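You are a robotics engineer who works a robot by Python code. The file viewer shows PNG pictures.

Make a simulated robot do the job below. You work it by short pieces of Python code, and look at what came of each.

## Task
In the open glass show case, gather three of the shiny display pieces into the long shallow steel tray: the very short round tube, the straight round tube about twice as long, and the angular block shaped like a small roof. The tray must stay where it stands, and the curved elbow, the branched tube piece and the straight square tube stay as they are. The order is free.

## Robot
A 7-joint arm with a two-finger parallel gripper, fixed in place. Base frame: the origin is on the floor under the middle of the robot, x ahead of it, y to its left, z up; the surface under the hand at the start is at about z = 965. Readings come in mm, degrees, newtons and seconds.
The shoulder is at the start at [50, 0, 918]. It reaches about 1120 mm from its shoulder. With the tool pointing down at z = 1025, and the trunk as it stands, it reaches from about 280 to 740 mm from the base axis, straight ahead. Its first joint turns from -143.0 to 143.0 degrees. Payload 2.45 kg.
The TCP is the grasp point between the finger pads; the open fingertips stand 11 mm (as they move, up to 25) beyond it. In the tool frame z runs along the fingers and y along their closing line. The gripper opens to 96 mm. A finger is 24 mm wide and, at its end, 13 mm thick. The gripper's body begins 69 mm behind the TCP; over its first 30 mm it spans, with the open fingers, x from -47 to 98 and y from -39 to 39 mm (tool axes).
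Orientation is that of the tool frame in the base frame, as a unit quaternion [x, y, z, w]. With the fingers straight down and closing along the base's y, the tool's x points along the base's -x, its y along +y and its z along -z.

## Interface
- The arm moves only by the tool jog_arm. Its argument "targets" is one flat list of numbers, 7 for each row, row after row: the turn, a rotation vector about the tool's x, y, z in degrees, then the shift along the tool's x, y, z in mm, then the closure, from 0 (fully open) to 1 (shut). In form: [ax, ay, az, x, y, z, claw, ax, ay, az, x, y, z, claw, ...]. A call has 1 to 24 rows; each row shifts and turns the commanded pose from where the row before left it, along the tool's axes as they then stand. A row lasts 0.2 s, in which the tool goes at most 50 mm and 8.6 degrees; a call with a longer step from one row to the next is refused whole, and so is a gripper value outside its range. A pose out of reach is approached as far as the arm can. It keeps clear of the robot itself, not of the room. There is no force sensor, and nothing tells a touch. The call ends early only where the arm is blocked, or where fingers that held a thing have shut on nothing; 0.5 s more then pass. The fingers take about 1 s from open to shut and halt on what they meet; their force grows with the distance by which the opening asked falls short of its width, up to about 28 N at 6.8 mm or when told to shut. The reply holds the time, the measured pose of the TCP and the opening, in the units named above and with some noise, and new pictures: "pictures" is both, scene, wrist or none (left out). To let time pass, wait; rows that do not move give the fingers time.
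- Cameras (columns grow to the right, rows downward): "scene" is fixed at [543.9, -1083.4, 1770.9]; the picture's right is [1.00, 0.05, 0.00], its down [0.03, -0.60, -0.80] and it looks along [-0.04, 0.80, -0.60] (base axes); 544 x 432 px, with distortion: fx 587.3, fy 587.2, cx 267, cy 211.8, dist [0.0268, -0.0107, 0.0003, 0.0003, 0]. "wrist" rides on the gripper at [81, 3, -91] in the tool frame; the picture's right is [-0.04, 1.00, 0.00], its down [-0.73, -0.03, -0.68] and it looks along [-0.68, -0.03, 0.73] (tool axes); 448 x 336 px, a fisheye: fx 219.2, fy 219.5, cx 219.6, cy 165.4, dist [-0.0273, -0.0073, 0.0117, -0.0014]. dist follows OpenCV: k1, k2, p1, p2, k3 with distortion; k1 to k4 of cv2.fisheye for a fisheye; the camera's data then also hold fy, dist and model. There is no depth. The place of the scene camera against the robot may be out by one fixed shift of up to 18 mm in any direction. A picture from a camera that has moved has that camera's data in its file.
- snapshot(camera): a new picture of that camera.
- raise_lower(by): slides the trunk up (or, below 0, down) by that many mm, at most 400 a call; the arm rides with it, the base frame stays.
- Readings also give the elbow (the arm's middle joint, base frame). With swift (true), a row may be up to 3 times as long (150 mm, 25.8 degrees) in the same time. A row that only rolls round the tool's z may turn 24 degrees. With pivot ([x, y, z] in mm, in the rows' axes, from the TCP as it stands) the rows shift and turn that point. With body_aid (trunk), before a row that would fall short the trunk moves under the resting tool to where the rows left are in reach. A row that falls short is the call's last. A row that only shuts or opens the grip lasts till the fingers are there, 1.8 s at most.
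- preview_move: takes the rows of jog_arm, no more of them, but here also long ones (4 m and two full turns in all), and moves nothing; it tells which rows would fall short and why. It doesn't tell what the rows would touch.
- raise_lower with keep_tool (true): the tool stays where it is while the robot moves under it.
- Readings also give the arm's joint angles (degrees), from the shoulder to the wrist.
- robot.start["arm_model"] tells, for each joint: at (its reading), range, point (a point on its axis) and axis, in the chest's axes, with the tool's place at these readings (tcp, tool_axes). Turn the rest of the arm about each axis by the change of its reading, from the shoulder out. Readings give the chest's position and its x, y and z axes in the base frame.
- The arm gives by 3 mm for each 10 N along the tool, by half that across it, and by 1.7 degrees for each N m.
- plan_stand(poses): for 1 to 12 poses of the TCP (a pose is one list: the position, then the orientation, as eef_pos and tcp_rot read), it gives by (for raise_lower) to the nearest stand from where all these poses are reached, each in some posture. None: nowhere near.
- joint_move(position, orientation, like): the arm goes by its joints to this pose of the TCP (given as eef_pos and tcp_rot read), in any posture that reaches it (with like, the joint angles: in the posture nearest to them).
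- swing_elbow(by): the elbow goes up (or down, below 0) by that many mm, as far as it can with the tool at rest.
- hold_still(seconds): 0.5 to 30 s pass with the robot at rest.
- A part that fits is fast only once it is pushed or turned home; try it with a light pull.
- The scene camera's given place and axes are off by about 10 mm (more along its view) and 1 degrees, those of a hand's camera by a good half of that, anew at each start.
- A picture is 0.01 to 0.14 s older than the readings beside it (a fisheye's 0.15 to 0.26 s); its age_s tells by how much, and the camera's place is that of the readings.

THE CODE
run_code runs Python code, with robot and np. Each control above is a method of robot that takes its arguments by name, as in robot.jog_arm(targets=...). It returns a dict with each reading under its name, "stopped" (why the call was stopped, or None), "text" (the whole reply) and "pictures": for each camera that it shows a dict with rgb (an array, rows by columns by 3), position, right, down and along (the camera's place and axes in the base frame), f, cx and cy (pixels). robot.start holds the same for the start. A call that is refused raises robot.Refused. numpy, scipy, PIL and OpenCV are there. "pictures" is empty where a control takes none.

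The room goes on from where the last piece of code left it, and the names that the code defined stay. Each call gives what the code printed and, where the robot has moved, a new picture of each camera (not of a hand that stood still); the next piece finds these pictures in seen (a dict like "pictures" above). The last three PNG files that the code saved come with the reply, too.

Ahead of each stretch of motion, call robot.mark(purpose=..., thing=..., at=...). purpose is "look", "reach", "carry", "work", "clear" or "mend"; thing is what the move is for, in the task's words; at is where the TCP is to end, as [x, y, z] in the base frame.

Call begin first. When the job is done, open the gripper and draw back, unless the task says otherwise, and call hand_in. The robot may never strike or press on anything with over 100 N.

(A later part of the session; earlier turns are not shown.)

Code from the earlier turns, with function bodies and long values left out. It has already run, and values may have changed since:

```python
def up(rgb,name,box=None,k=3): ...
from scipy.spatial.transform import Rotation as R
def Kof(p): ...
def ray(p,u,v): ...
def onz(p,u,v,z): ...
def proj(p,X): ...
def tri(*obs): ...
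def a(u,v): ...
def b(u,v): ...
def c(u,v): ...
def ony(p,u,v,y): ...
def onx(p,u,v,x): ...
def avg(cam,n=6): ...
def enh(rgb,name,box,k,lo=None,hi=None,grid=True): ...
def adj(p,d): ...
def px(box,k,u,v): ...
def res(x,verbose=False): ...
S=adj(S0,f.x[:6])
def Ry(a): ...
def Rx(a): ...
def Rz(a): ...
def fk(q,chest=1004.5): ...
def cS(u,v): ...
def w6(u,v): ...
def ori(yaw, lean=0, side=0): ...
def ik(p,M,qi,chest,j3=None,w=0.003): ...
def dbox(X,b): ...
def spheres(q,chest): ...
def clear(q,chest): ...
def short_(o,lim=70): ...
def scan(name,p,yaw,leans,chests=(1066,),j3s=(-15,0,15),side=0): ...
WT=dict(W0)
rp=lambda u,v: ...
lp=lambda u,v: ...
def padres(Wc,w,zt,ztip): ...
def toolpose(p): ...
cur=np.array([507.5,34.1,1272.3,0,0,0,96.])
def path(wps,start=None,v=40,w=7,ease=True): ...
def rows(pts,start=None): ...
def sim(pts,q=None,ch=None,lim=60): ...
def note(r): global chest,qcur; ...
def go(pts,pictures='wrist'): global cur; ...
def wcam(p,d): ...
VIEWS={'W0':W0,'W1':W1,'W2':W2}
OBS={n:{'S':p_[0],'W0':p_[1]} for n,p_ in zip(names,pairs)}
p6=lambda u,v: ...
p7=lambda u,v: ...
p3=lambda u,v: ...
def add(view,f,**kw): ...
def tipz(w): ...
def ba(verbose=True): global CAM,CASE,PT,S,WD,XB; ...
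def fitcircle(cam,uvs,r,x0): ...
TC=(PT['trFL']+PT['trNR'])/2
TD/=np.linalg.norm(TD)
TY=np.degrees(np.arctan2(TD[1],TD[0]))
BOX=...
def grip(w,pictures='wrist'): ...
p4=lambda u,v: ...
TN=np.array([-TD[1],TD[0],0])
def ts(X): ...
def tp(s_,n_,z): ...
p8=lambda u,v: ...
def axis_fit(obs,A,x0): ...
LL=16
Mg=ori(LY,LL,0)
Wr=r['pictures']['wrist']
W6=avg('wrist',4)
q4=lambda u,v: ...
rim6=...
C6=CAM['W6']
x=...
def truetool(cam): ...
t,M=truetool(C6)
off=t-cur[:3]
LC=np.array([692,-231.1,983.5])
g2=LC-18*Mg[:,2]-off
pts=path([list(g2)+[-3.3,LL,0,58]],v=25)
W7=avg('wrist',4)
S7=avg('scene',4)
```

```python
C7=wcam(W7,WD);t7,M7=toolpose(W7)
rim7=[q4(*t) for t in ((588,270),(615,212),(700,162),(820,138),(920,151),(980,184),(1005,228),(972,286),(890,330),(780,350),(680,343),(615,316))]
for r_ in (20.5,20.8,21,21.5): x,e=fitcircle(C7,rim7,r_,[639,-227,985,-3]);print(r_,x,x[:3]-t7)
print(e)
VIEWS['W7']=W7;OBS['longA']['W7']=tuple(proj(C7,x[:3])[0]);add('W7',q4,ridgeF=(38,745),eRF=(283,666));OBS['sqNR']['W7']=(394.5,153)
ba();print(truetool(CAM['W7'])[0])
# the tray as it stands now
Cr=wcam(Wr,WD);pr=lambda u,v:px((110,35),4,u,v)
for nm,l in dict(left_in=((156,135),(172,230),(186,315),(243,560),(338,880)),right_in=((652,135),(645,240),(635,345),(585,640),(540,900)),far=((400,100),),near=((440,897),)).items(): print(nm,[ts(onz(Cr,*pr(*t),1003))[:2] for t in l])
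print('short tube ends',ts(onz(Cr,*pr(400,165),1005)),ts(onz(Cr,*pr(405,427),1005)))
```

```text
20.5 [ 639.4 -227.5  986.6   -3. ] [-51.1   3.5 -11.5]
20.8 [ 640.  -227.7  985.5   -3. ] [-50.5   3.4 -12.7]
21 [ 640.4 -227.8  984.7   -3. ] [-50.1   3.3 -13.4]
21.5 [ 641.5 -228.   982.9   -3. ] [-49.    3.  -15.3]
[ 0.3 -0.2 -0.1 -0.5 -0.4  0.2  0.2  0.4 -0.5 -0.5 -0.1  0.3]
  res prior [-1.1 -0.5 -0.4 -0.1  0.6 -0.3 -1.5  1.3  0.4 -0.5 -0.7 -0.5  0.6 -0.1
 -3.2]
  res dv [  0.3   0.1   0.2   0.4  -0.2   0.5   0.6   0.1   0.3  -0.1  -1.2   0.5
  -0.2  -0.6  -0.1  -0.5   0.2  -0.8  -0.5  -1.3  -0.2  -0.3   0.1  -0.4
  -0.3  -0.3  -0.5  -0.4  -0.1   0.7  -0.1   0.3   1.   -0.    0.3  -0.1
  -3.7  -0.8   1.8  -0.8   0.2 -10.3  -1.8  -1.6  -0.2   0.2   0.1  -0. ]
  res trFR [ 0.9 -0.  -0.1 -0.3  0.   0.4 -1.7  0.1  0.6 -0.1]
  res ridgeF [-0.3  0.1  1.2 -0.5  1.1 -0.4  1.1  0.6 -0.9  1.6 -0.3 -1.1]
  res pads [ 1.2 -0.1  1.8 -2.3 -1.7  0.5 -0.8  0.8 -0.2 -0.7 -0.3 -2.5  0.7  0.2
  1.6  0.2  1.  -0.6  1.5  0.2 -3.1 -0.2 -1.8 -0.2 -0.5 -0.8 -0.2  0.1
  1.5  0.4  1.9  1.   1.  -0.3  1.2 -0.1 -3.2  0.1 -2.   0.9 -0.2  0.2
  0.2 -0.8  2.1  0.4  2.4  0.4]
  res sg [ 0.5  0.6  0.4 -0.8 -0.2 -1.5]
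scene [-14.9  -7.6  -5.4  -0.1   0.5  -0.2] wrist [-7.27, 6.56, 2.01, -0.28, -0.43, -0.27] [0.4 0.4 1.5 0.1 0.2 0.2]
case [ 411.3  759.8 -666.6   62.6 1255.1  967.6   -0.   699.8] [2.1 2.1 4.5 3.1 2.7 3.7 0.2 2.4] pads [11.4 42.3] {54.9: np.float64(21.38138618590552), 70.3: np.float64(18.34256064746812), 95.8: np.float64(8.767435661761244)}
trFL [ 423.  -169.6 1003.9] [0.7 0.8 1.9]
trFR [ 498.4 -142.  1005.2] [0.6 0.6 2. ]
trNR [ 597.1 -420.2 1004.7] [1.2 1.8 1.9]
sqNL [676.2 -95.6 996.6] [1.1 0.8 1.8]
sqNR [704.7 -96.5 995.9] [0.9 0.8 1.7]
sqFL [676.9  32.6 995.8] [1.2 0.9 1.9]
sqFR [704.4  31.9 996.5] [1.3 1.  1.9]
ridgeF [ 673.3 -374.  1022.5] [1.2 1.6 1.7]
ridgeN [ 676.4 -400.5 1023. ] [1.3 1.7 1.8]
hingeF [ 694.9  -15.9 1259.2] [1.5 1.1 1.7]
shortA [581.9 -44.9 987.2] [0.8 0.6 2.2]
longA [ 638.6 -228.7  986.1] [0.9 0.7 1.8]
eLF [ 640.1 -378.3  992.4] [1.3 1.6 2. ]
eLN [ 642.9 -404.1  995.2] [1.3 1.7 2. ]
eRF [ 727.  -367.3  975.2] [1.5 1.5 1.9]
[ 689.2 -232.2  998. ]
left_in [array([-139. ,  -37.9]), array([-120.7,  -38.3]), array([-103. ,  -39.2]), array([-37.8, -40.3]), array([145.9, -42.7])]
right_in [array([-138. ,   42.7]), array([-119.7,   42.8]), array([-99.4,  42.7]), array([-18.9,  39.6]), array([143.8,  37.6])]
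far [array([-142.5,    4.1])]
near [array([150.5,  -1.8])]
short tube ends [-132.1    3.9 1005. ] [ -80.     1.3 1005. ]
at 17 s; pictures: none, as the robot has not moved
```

```python
TC0,TD0,TN0,TY0=TC.copy(),TD.copy(),TN.copy(),TY
TC=TC0+1.0*TN0;TY=TY0-0.65;TD=np.array([np.cos(np.radians(TY)),np.sin(np.radians(TY)),0]);TN=np.array([-TD[1],TD[0],0])
p1=cur+[-0.5,0.5,4,0,0,0,0];p1[6]=52;p2=p1.copy();p2[6]=0
SL=-5;hov=tp(-23,5,1052)+[TY,LL,SL,0]
ptsC=path([[677,-230,1040,-5,LL,0,0],[595,-245,1066,-37,LL,-2.5,0],hov],start=p2,w=7.5,v=35)
q=sim(ptsC);q=sim(path([tp(-21,0,1008)+[TY,LL,SL,0]],start=ptsC[-1]),q)
pv=robot.preview_move(targets=rows(np.r_[[p1,p2],ptsC]))['text'];print(pv);assert 'every row' in pv
r=go([p1,p2]);G2=r['pictures']['wrist'];up(G2['rgb'],'c.png',(0,0,360,290),4)
assert 36<r['width']<45
robot.mark(purpose='carry',thing='straight round tube',at=[float(x) for x in tp(-21,0,1008)])
r=go(ptsC)
W8=avg('wrist',4);S8=avg('scene',4)
up(S8['rgb'],'a.png',(170,60,450,360),5);up(W8['rgb'],'b.png',(0,0,360,290),4)
```

```text
[ 685. -230. 1019.   -4.   16.    0.    0.] [ 12.  15.   9.  16.  -7.  18. -18.] 0.0 {'back': (48, 'body'), 'strip': (27, 'a12'), 'lid': (50, 'a12')} fing 49
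[ 667. -231. 1047.   -7.   16.   -0.    0.] [ 13.  14.   7.  17.  -8.  18. -14.] 0.0 {'strip': (37, 'a12'), 'lid': (55, 'a12')} fing 67
[ 647. -234. 1057.  -15.   16.   -1.    0.] [16. 13.  5. 18. -8. 17. -5.] 0.0 {'strip': (53, 'a12')} fing 86
[ 630. -237. 1062.  -22.   16.   -1.    0.] [19. 12.  3. 20. -7. 17.  4.] 0.0 {} fing 103
[ 612. -241. 1065.  -30.   16.   -2.    0.] [21. 11.  0. 20. -6. 17. 11.] 0.0 {} fing 119
[ 594. -245. 1066.  -37.   16.   -3.    0.] [23. 10. -2. 21. -5. 16. 19.] 0.0 {} fing 138
[ 575. -249. 1066.  -45.   16.   -3.    0.] [25. 10. -4. 22. -3. 16. 26.] 0.0 {'front': (58, 'cam')} fing 130
[ 556. -254. 1064.  -52.   16.   -4.    0.] [27.  9. -6. 23. -1. 17. 32.] 0.0 {'front': (52, 'cam')} fing 112
[ 538. -259. 1061.  -60.   16.   -4.    0.] [28.  9. -8. 23.  0. 17. 39.] 0.0 {'front': (47, 'cam')} fing 94
[ 519. -264. 1056.  -67.   16.   -5.    0.] [30.  9. -9. 23.  2. 17. 45.] 0.0 {'front': (42, 'cam')} fing 76
[ 509. -267. 1052.  -71.   16.   -5.    0.] [ 31.   9. -10.  24.   3.  17.  47.] 0.0 {'front': (39, 'a11')} fing 68
[ 507. -269. 1030.  -71.   16.   -5.    0.] [ 31.   9. -10.  24.   3.  16.  48.] 0.0 {'front': (32, 'a11')} fing 66
[ 505. -271. 1008.  -71.   16.   -5.    0.] [ 31.  10. -10.  25.   3.  15.  48.] 0.0 {'front': (21, 'a10')} fing 64
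every row is in reach
stopped None | t 17.7 eef [689.9, -230.3, 1000.6] fk [ 691.1 -232.3 1004.5] cmd [ 689.5 -230.1 1002.5   -3.3   16.     0.     0. ] width 42.1 q [ 11.2  16.    8.9  15.7  -6.9  17.7 -19.4] chest 1063.7
  rot err [0.1 0.1 0.1] {'front': (53, 'a8'), 'back': (43, 'body'), 'strip': (27, 'a12'), 'lid': (52, 'a11')}
  cam tcp [ 690.5 -229.9 1003.7]
stopped None | t 20.4 eef [508.5, -268.3, 1050.9] fk [ 508.3 -268.8 1051.1] cmd [ 509.2 -267.2 1052.   -70.8   16.    -5.     0. ] width 42.1 q [30.3  8.7 -9.2 23.7  1.3 17.1 48.6] chest 1063.7
  rot err [-0.1  0.1 -0.1] {'front': (39, 'body')}
  cam tcp [ 508.9 -268.4 1052.1]
at 20 s; pictures: scene, wrist, c.png, a.png, b.png
```

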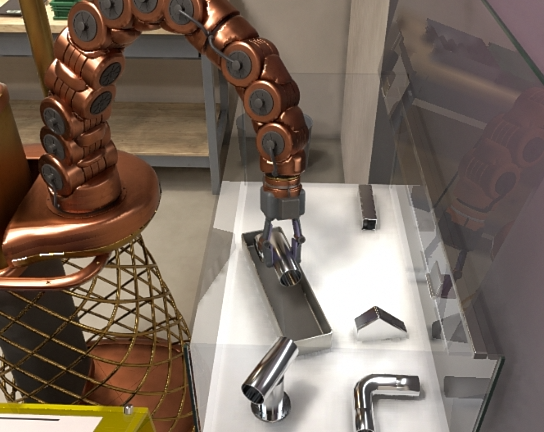

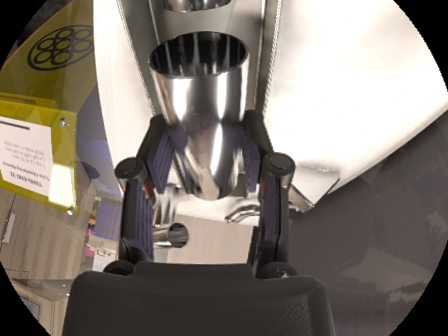

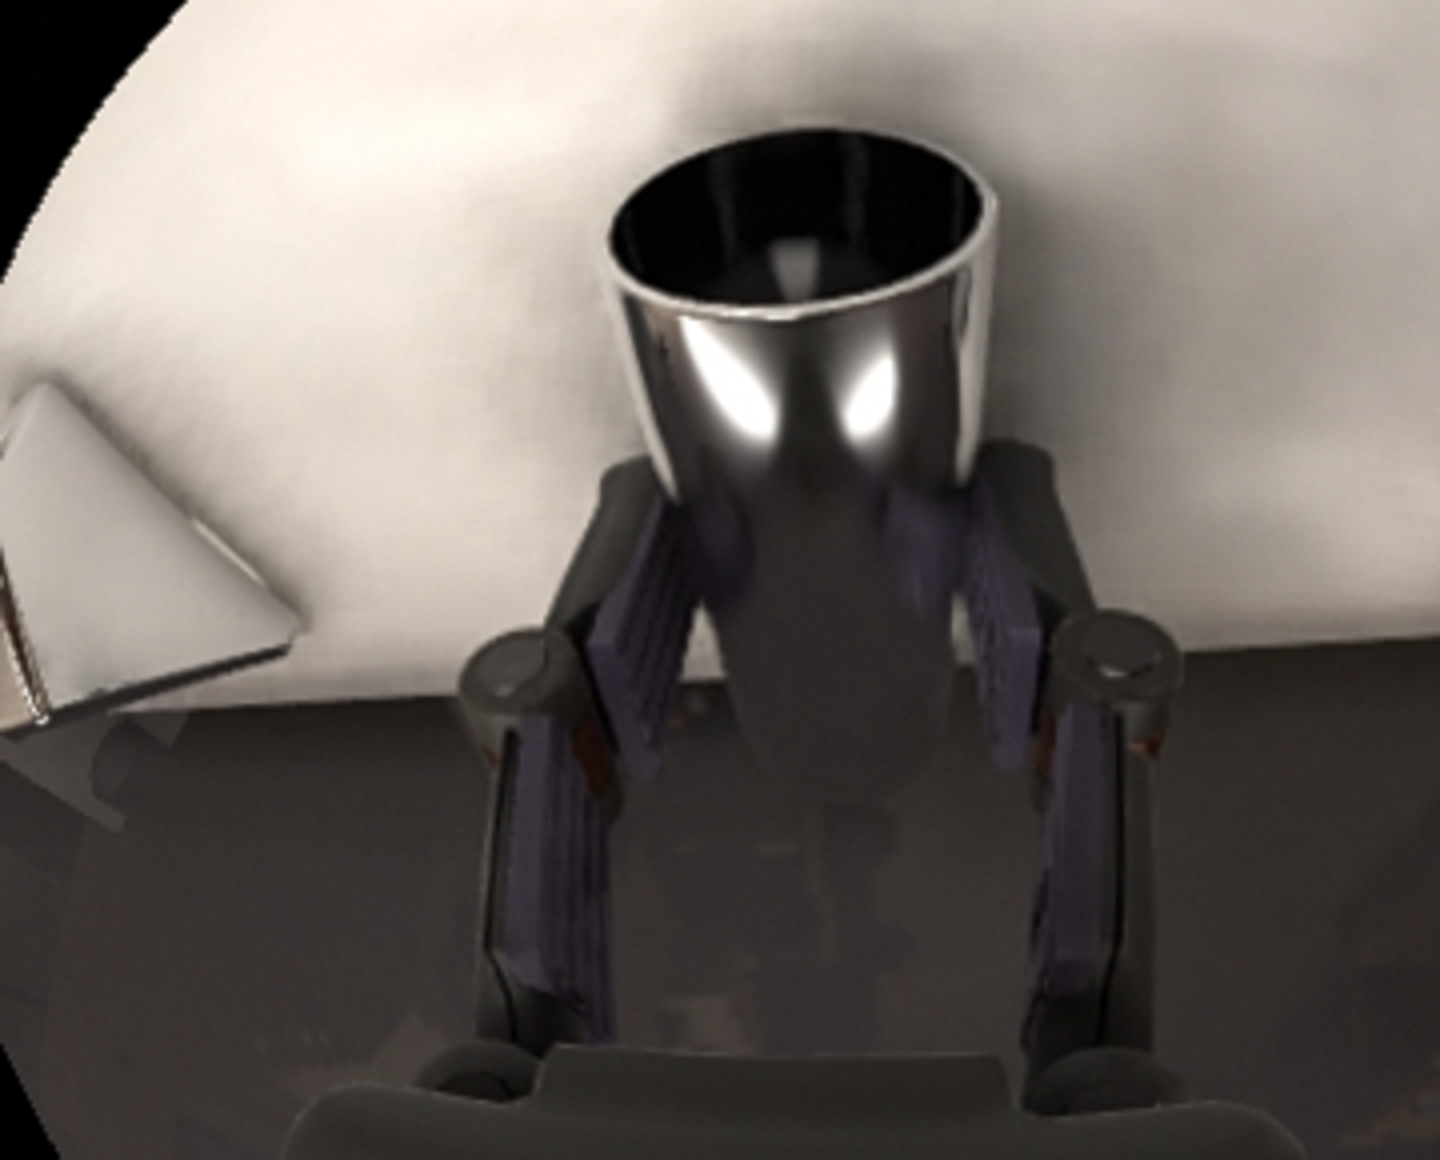

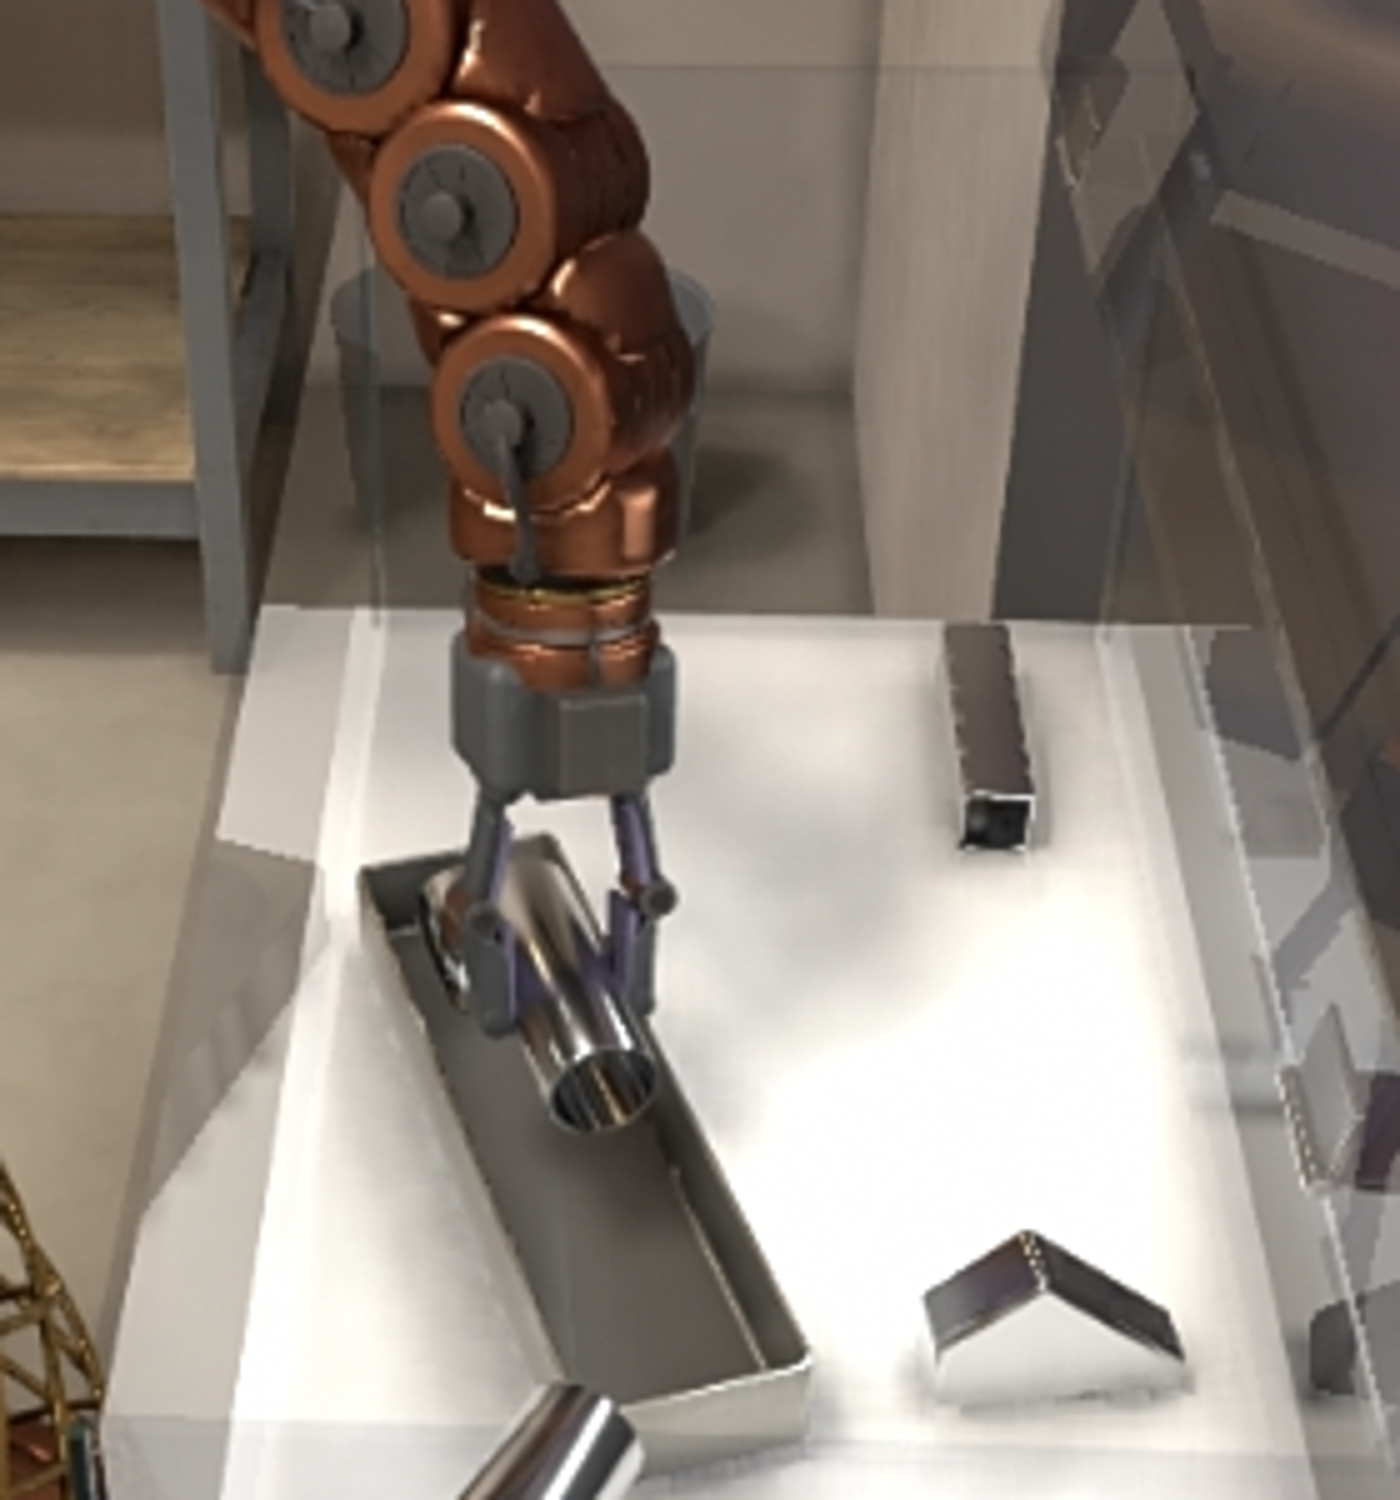

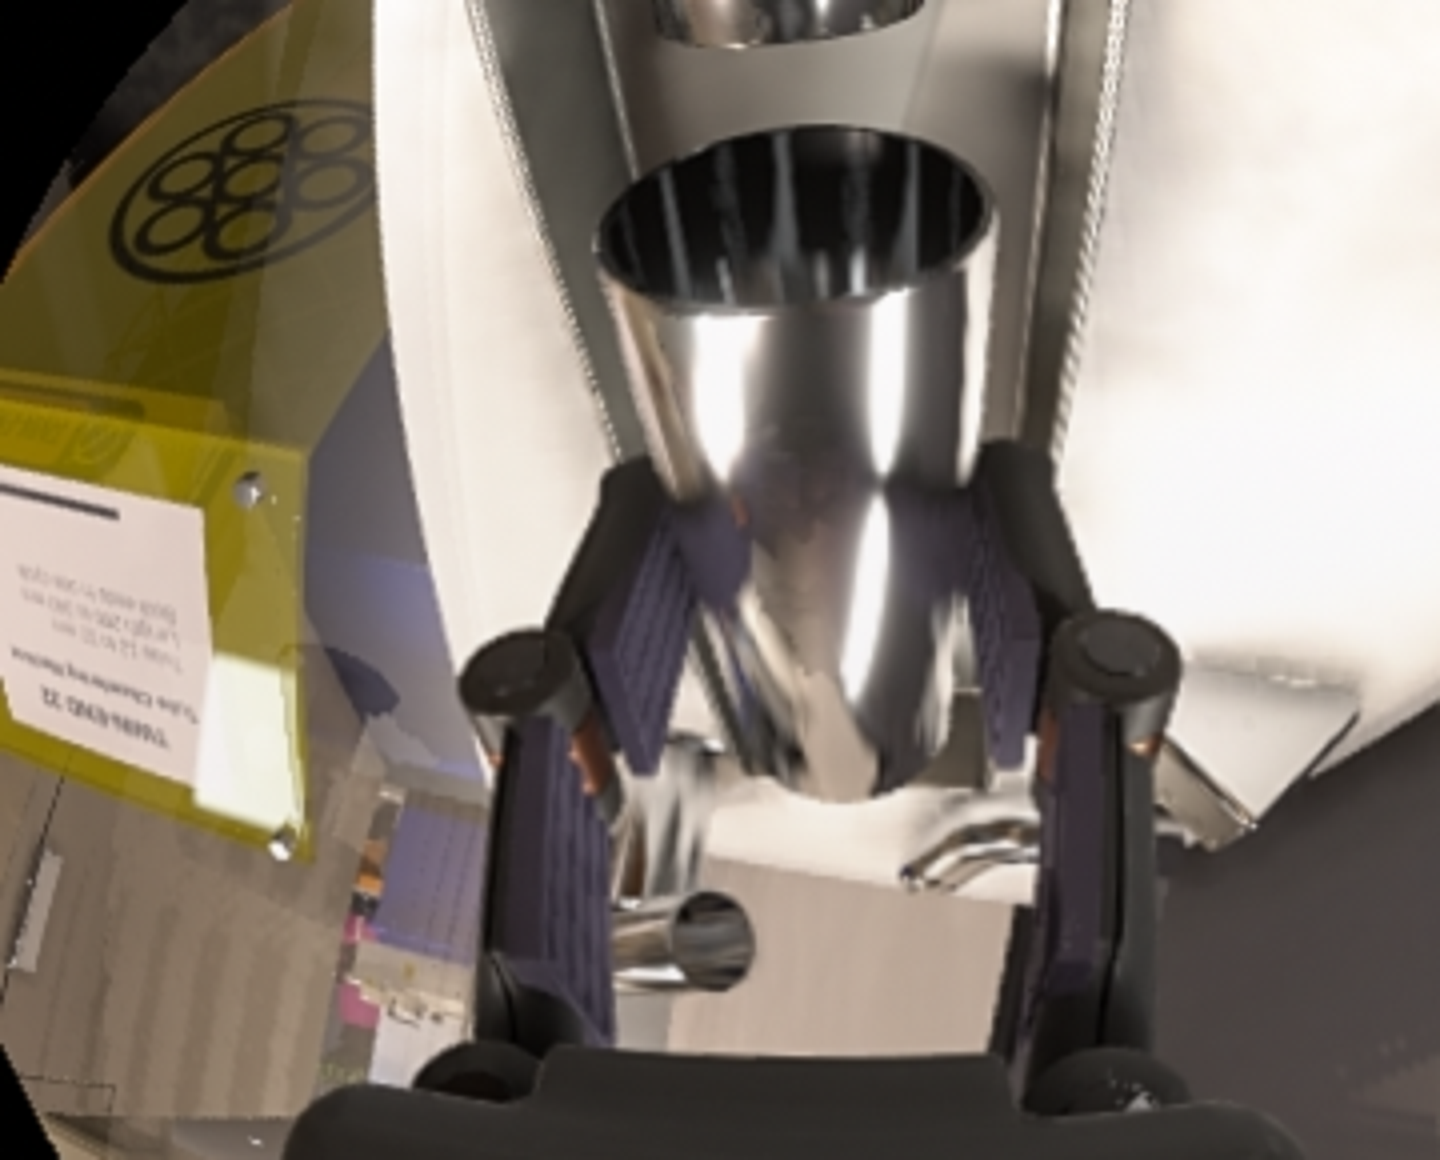

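```python
WD=np.array([-7.5,6.0,3.5,-0.45,-0.35,-0.55])
C8=wcam(W8,WD)
for nm,l in dict(left_in=((482,10),(522,170),(570,320),(618,450)),right_in=((1112,10),(1098,170),(1074,320),(1052,445)),near=((960,786),)).items(): print(nm,[ts(onz(C8,*q4(*t),1003.5))[:2] for t in l])
print('short end',ts(onz(C8,*q4(750,48),1005)),'tcp',ts(toolpose(W8)[0]),ts(cur[:3]))
t8,M8=toolpose(W8)
print('held ends',ts(onz(C8,*q4(770,315),t8[2]+3)),ts(onz(C8,*q4(845,802),t8[2]+3)))
```

```text
left_in [array([-92.5, -42.1]), array([-65.3, -42.8]), array([-35.5, -42.8]), array([ -3.5, -42.2])]
right_in [array([-87. ,  38.9]), array([-62.5,  39.5]), array([-35.3,  39. ]), array([-7.1, 38.7])]
near [array([147.3,  29.5])]
short end [ -80.8   -6.  1005. ] tcp [ -22.     4.4 1052.1] [ -23.    5. 1052.]
held ends [ -72.5    4.4 1055.1] [  35.8    3.9 1055.1]
at 20 s; pictures: none, as the robot has not moved
```

```python
pts=path([tp(-23.5,0,1030)+[TY,LL,SL,0],tp(-23.5,-1.2,1008)+[TY,LL,SL,0]],v=16)
sim(pts)
robot.mark(purpose='carry',thing='straight round tube',at=[float(x) for x in pts[-1][:3]])
r=go(pts)
W9=avg('wrist',4);S9=avg('scene',4)
up(S9['rgb'],'a.png',(170,60,450,360),5);up(W9['rgb'],'b.png',(0,0,360,290),4)
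```

```text
[ 507. -268. 1045.  -71.   16.   -5.    0.] [30.  9. -9. 24.  1. 17. 48.] 0.0 {'front': (36, 'a11')} fing 66
[ 504. -268. 1030.  -71.   16.   -5.    0.] [30.  9. -9. 25.  1. 16. 49.] 0.0 {'front': (29, 'a11')} fing 63
[ 503. -269. 1015.  -71.   16.   -5.    0.] [30.  9. -9. 25.  2. 15. 49.] 0.0 {'front': (24, 'a10')} fing 62
[ 503. -269. 1008.  -71.   16.   -5.    0.] [ 30.  10. -10.  25.   2.  14.  49.] 0.0 {'front': (20, 'a10')} fing 62
stopped None | t 21.7 eef [501.0, -270.4, 1007.4] fk [ 501.3 -270.1 1007.4] cmd [ 503.2 -268.8 1008.   -70.8   16.    -5.     0. ] width 42.1 q [30.1  9.5 -9.5 25.2  1.7 14.3 49.1] chest 1063.7
  rot err [-0.1 -0.   0. ] {'front': (19, 'a10')}
  cam tcp [ 502.  -270.9 1008.3]
at 22 s; pictures: scene, wrist, a.png, b.png
```

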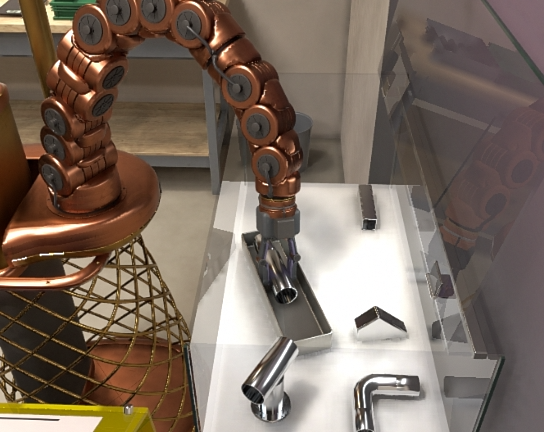

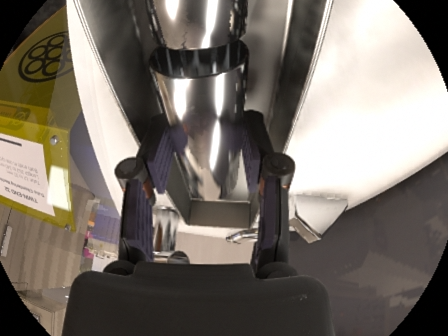

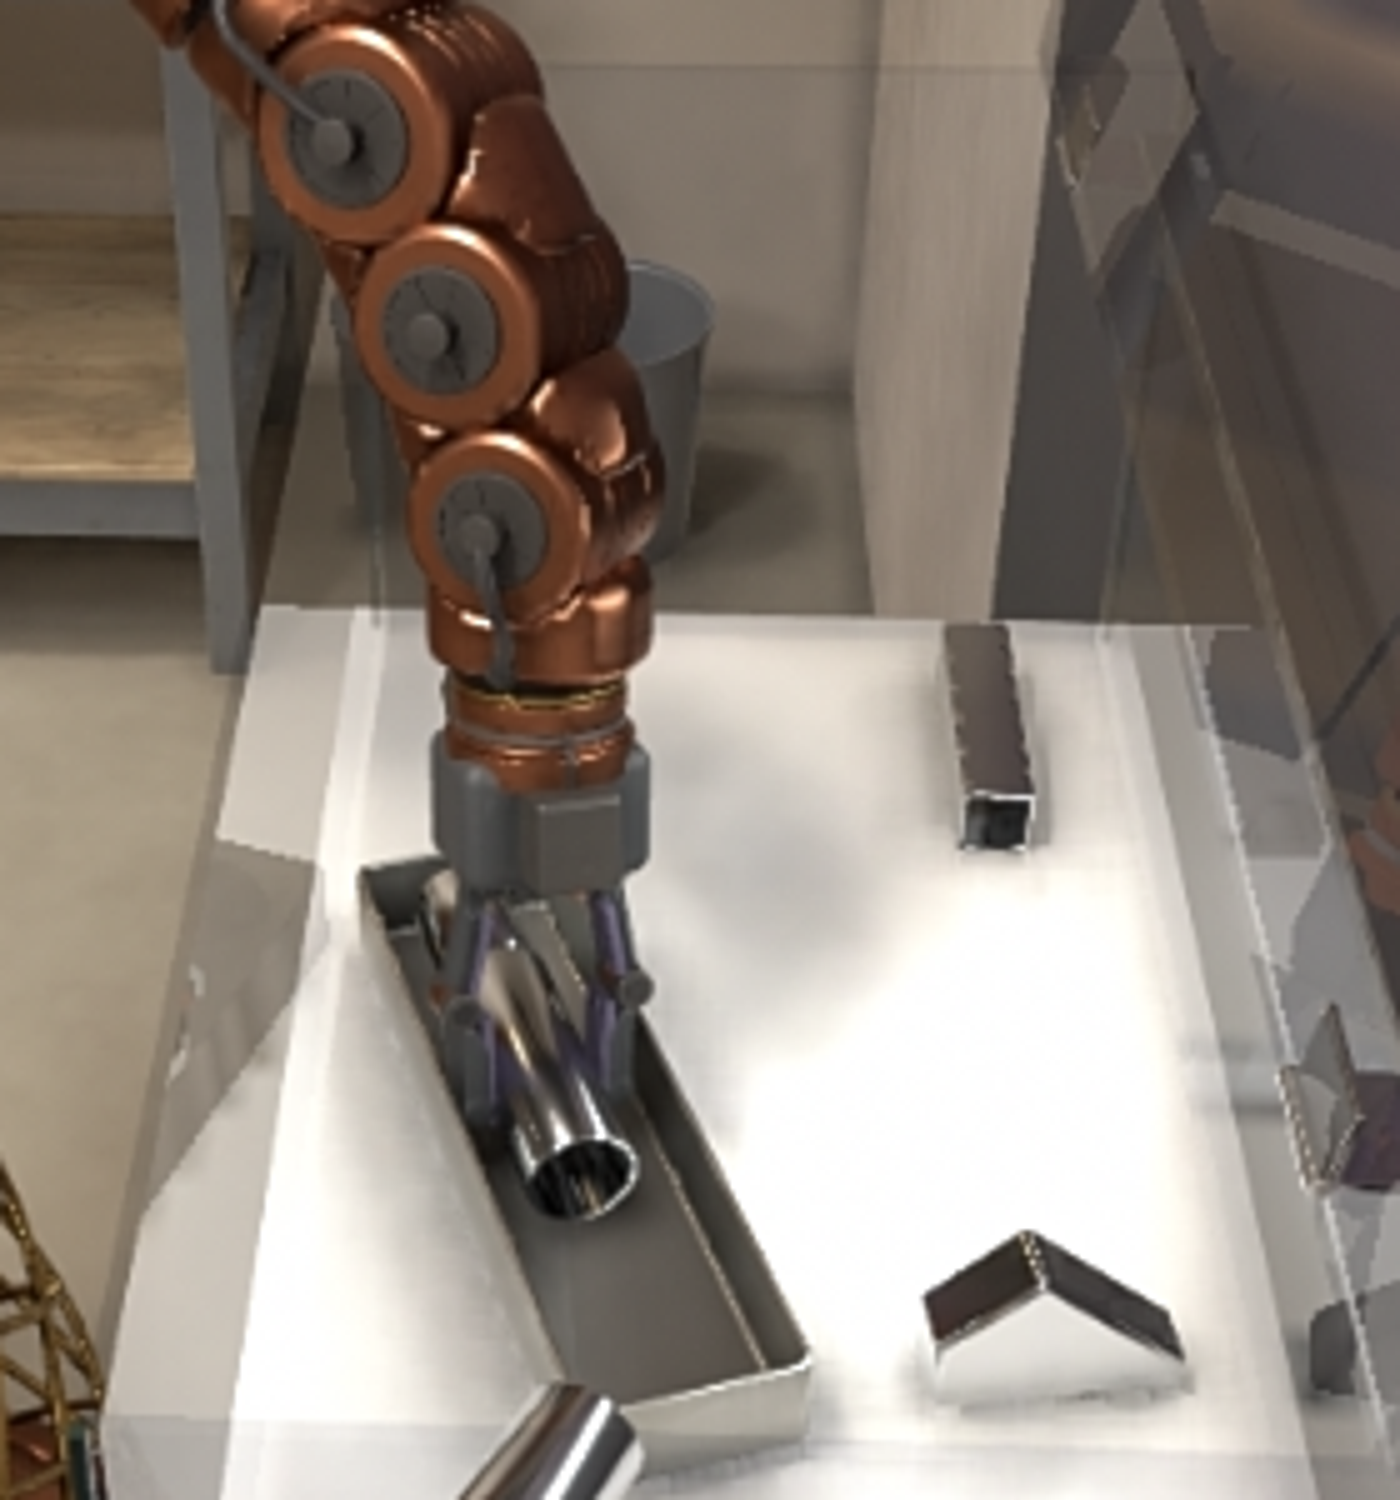

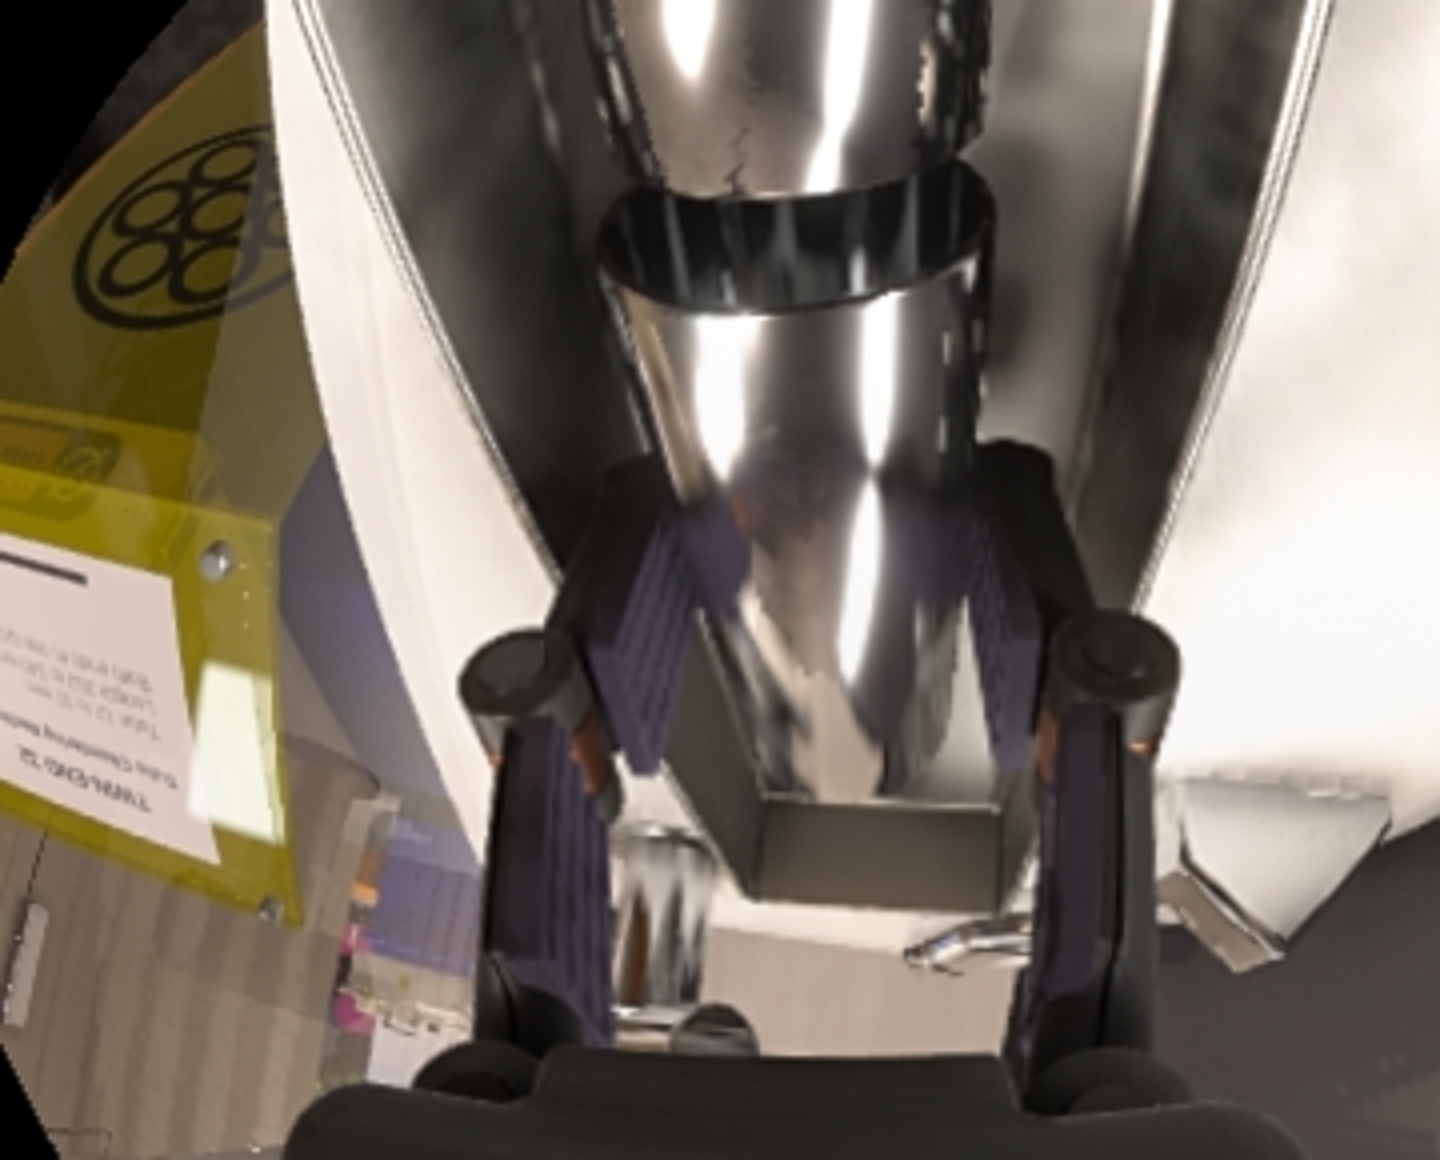

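```python
C9=wcam(W9,WD)
for nm,l in dict(left_in=((325,10),(410,240),(490,430),(562,570),(750,895)),right_in=((1305,10),(1252,240),(1190,430),(1135,600),(1000,910)),near=((875,908),)).items(): print(nm,[ts(onz(C9,*q4(*t),1003.5))[:2] for t in l])
print('tcp',ts(toolpose(W9)[0]))
print('ridgeF',tri((C9,*q4(1283,955)),(C8,*q4(1254,827)),(CAM['W6'],*q4(238,531)),(S,*OBS['ridgeF']['S'])))
print('ridgeN',tri((C9,*q4(1237,974)),(C8,*q4(1210,850)),(CAM['W6'],*q4(181,561)),(S,*OBS['ridgeN']['S'])))
print('tee top end',tri((C8,*q4(713,942)),(CAM['W1'],*p6(65,590)),(S,*c(345,925)[1:])))
BOX['front']=([411,-665,900],[418.5,67,1254])
RY=7.5;RU=np.array([np.cos(np.radians(RY)),np.sin(np.radians(RY)),0]);R0=np.array([642.7,-390,0])
for sd_ in (0,-4):
    scan('roof side %d'%sd_,R0+32*RU+[0,0,1015],RY,(17,21),chests=(1063.7,),j3s=(0,5,10,15),side=sd_)
scan('slot',np.array(tp(80,0,1018)),TY,(17,21),chests=(1063.7,),j3s=(-8,0),side=0)
```

```text
left_in [array([-106.5,  -40.7]), array([-79.8, -40.7]), array([-52.1, -41.1]), array([-24. , -40.6]), array([138.7, -39.3])]
right_in [array([-101.8,   38.6]), array([-78.8,  38.9]), array([-54.1,  38.4]), array([-22.2,  38.8]), array([138.5,  36.1])]
near [array([143.1,  -1.5])]
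tcp [ -21.8   -3.  1008.3]
ridgeF (array([ 672.9, -374.1, 1021. ]), [1.5, 0.9, 0.5, 1.5])
ridgeN (array([ 675.9, -400.7, 1021.3]), [1.2, 2.1, 1.8, 1.7])
tee top end (array([ 524.4, -492.8, 1053.3]), [1.8, 1.4, 2.2])
roof side 0 [ 674.4 -385.8 1015. ] 7.5
   1063.7 17 [ 36.4  20.2   0.    9.2  12.4  23.6 -46.8] 0.0 {'front': (20, 'a8'), 'back': (60, 'body'), 'strip': (42, 'a12'), 'lid': (64, 'a12')}
   1063.7 17 [ 29.3  20.2   5.    8.9   7.7  23.8 -47.8] 0.0 {'front': (18, 'a7'), 'back': (60, 'body'), 'strip': (42, 'a12'), 'lid': (64, 'a12')}
   1063.7 17 [ 22.   20.4  10.    8.2   3.3  24.4 -48.8] 0.0 {'front': (13, 'a7'), 'back': (60, 'body'), 'strip': (42, 'a12'), 'lid': (64, 'a12')}
   1063.7 17 [ 14.3  20.8  15.    6.8  -0.4  25.4 -50.3] 0.0 {'front': (4, 'a7'), 'back': (60, 'body'), 'strip': (42, 'a12'), 'lid': (64, 'a12')}
   1063.7 21 [ 37.5  19.3   0.   10.9  16.4  21.3 -50.4] 0.0 {'front': (22, 'a8'), 'back': (66, 'body'), 'strip': (57, 'a12')}
   1063.7 21 [ 30.6  19.4   5.   10.7  11.1  21.5 -50.9] 0.0 {'front': (21, 'a8'), 'back': (66, 'body'), 'strip': (57, 'a12')}
   1063.7 21 [ 23.6  19.4  10.   10.1   6.   22.  -51.4] 0.0 {'front': (18, 'a8'), 'back': (66, 'body'), 'strip': (57, 'a12')}
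   1063.7 21 [ 16.1  19.7  15.    8.9   1.5  22.9 -52.2] 0.0 {'front': (12, 'a8'), 'back': (66, 'body'), 'strip': (57, 'a12')}
roof side -4 [ 674.4 -385.8 1015. ] 7.5
   1063.7 17 [ 35.1  19.3   0.   10.7   9.5  21.5 -46.3] 0.0 {'front': (27, 'a8'), 'back': (60, 'body'), 'strip': (44, 'a12'), 'lid': (66, 'a12')}
   1063.7 17 [ 28.2  19.3   5.   10.5   4.3  21.6 -46.8] 0.0 {'front': (26, 'a8'), 'back': (60, 'body'), 'strip': (44, 'a12'), 'lid': (66, 'a12')}
   1063.7 17 [ 21.1  19.4  10.    9.8  -0.7  22.1 -47.6] 0.0 {'front': (23, 'a8'), 'back': (60, 'body'), 'strip': (44, 'a12'), 'lid': (66, 'a12')}
   1063.7 17 [ 13.6  19.7  15.    8.6  -5.   22.9 -48.7] 0.0 {'front': (16, 'a7'), 'back': (60, 'body'), 'strip': (44, 'a12'), 'lid': (66, 'a12')}
   1063.7 21 [ 36.3  18.5   0.   12.3  13.7  19.3 -50.1] 0.0 {'front': (27, 'a8'), 'back': (67, 'body'), 'strip': (58, 'a12')}
   1063.7 21 [ 29.6  18.5   5.   12.1   7.9  19.4 -50.1] 0.0 {'front': (26, 'a8'), 'back': (67, 'body'), 'strip': (58, 'a12')}
   1063.7 21 [ 22.7  18.6  10.   11.5   2.3  19.8 -50.3] 0.0 {'front': (23, 'a8'), 'back': (67, 'body'), 'strip': (58, 'a12')}
   1063.7 21 [ 15.5  18.7  15.   10.5  -2.8  20.6 -50.8] 0.0 {'front': (18, 'a8'), 'back': (67, 'body'), 'strip': (58, 'a12')}
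slot [ 538.3 -366.1 1018. ] -70.80758844433764
   1063.7 17 [40.  12.2 -8.  20.9  2.1 15.3 40.6] 0.0 {'front': (31, 'a10')}
   1063.7 17 [ 31.9  12.3  -0.   21.1 -14.7  15.4  47.9] 0.0 {'front': (30, 'a10')}
   1063.7 21 [38.2 11.7 -8.  22.1 -2.  13.4 44.9] 0.0 {'front': (25, 'a10')}
   1063.7 21 [ 30.6  11.8  -0.   22.3 -20.6  13.6  54.1] 0.0 {'front': (23, 'a10')}
at 22 s; pictures: none, as the robot has not moved
```

```python
RL,RS=19,-3;Mr=ori(RY,RL,RS);g3=R0+32*RU+[0,0.7,1015];pre3=g3-55*Mr[:,2]
po=cur.copy();po[:3]+=1.2*TN;po[6]=45.6
up2=tp(-23.5,2,1048)+[TY,LL,SL,45.6]
pA=path([up2],start=po,v=25)
pB=path([[532,-290,1072,-62,16,-5,46],[600,-342,1082,-28,17.5,-4,49],list(pre3)+[RY,RL,RS,52]],start=pA[-1],w=8)
q=sim(pA);q=sim(pB,q);q=sim(path([list(g3)+[RY,RL,RS,48]],start=pB[-1],v=25),q)
pv=robot.preview_move(targets=rows(np.r_[[po],pA,pB]))['text'];print(pv);assert 'every row' in pv
robot.mark(purpose='clear',thing='straight round tube',at=[float(x) for x in up2[:3]])
r=go([po]);Wo2=r['pictures']['wrist']
assert r['width']>44
r=go(pA)
W10=avg('wrist',3);S10=avg('scene',3)
up(Wo2['rgb'],'c.png',(0,0,360,290),3)
up(S10['rgb'],'a.png',(170,60,450,360),5);up(W10['rgb'],'b.png',(0,0,360,290),4)
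```

```text
[ 505. -268. 1018.  -71.   16.   -5.   46.] [30.  9. -9. 25.  2. 15. 49.] 0.0 {'front': (25, 'a10')} fing 43
[ 506. -268. 1038.  -71.   16.   -5.   46.] [30.  9. -9. 24.  1. 16. 49.] 0.0 {'front': (32, 'a11')} fing 43
[ 506. -268. 1048.  -71.   16.   -5.   46.] [30.  9. -9. 24.  1. 17. 48.] 0.0 {'front': (36, 'a11')} fing 44
[ 518. -278. 1061.  -67.   16.   -5.   46.] [31.  9. -8. 23. -0. 17. 44.] 0.0 {'front': (42, 'cam')} fing 55
[ 539. -295. 1074.  -59.   16.   -5.   46.] [31. 10. -6. 22. -3. 18. 36.] 0.0 {'front': (48, 'cam')} fing 76
[ 556. -309. 1077.  -51.   16.   -5.   47.] [30. 10. -4. 21. -6. 18. 28.] 0.0 {'front': (52, 'cam')} fing 94
[ 572. -321. 1080.  -44.   17.   -5.   48.] [29. 11. -2. 20. -7. 18. 19.] 0.0 {'front': (54, 'cam')} fing 111
[ 586. -332. 1082.  -36.   17.   -4.   48.] [28. 11.  1. 19. -9. 18. 10.] 0.0 {'front': (57, 'cam')} fing 127
[ 600. -342. 1082.  -28.   18.   -4.   49.] [ 27.  12.   3.  18. -10.  18.   0.] 0.0 {} fing 120
[ 614. -353. 1081.  -20.   18.   -4.   50.] [ 25.  13.   6.  17. -10.  19. -10.] 0.0 {} fing 110
[ 627. -362. 1079.  -12.   18.   -4.   50.] [ 23.  14.   8.  15.  -9.  19. -21.] 0.0 {} fing 101
[ 639. -372. 1075.   -4.   19.   -3.   51.] [ 22.  15.  10.  13.  -7.  21. -32.] 0.0 {} fing 93
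[ 651. -381. 1070.    4.   19.   -3.   52.] [ 21.  17.  11.  11.  -4.  22. -43.] 0.0 {'strip': (58, 'a12')} fing 81
[ 656. -385. 1067.    8.   19.   -3.   52.] [ 20.  17.  12.  10.  -2.  23. -49.] 0.0 {'front': (56, 'a8'), 'strip': (54, 'a12')} fing 73
[ 659. -385. 1058.    8.   19.   -3.   51.] [ 20.  18.  12.  10.  -2.  23. -49.] 0.0 {'front': (50, 'a8'), 'strip': (52, 'a12')} fing 70
[ 665. -385. 1041.    8.   19.   -3.   50.] [ 20.  18.  12.  10.  -1.  22. -49.] 0.0 {'front': (38, 'a8'), 'strip': (51, 'a12')} fing 64
[ 671. -385. 1024.    8.   19.   -3.   49.] [ 19.  19.  12.  10.  -1.  22. -49.] 0.0 {'front': (26, 'a8'), 'strip': (51, 'a12')} fing 58
[ 674. -385. 1015.    8.   19.   -3.   48.] [ 19.  19.  12.  10.  -0.  22. -49.] 0.0 {'front': (20, 'a8'), 'strip': (51, 'a12')} fing 55
every row is in reach
stopped None | t 22.4 eef [502.6, -268.3, 1007.6] fk [ 503.7 -270.  1006.6] cmd [ 504.3 -268.4 1008.   -70.8   16.    -5.    45.6] width 45.9 q [30.1  9.6 -9.6 25.1  1.8 14.3 49.2] chest 1063.7
  rot err [-0.1 -0.   0. ] {'front': (19, 'a10')}
  cam tcp [ 504.2 -269.7 1007.6]
stopped None | t 23.4 eef [504.4, -267.2, 1047.4] fk [ 505.6 -267.3 1046.8] cmd [ 506.2 -267.7 1048.   -70.8   16.    -5.    45.6] width 45.9 q [30.1  8.6 -9.2 24.1  1.5 16.6 48.3] chest 1063.7
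  rot err [-0.1 -0.   0. ] {'front': (35, 'a11')}
  cam tcp [ 505.5 -267.5 1048.1]
at 23 s; pictures: scene, wrist, c.png, a.png, b.png
```

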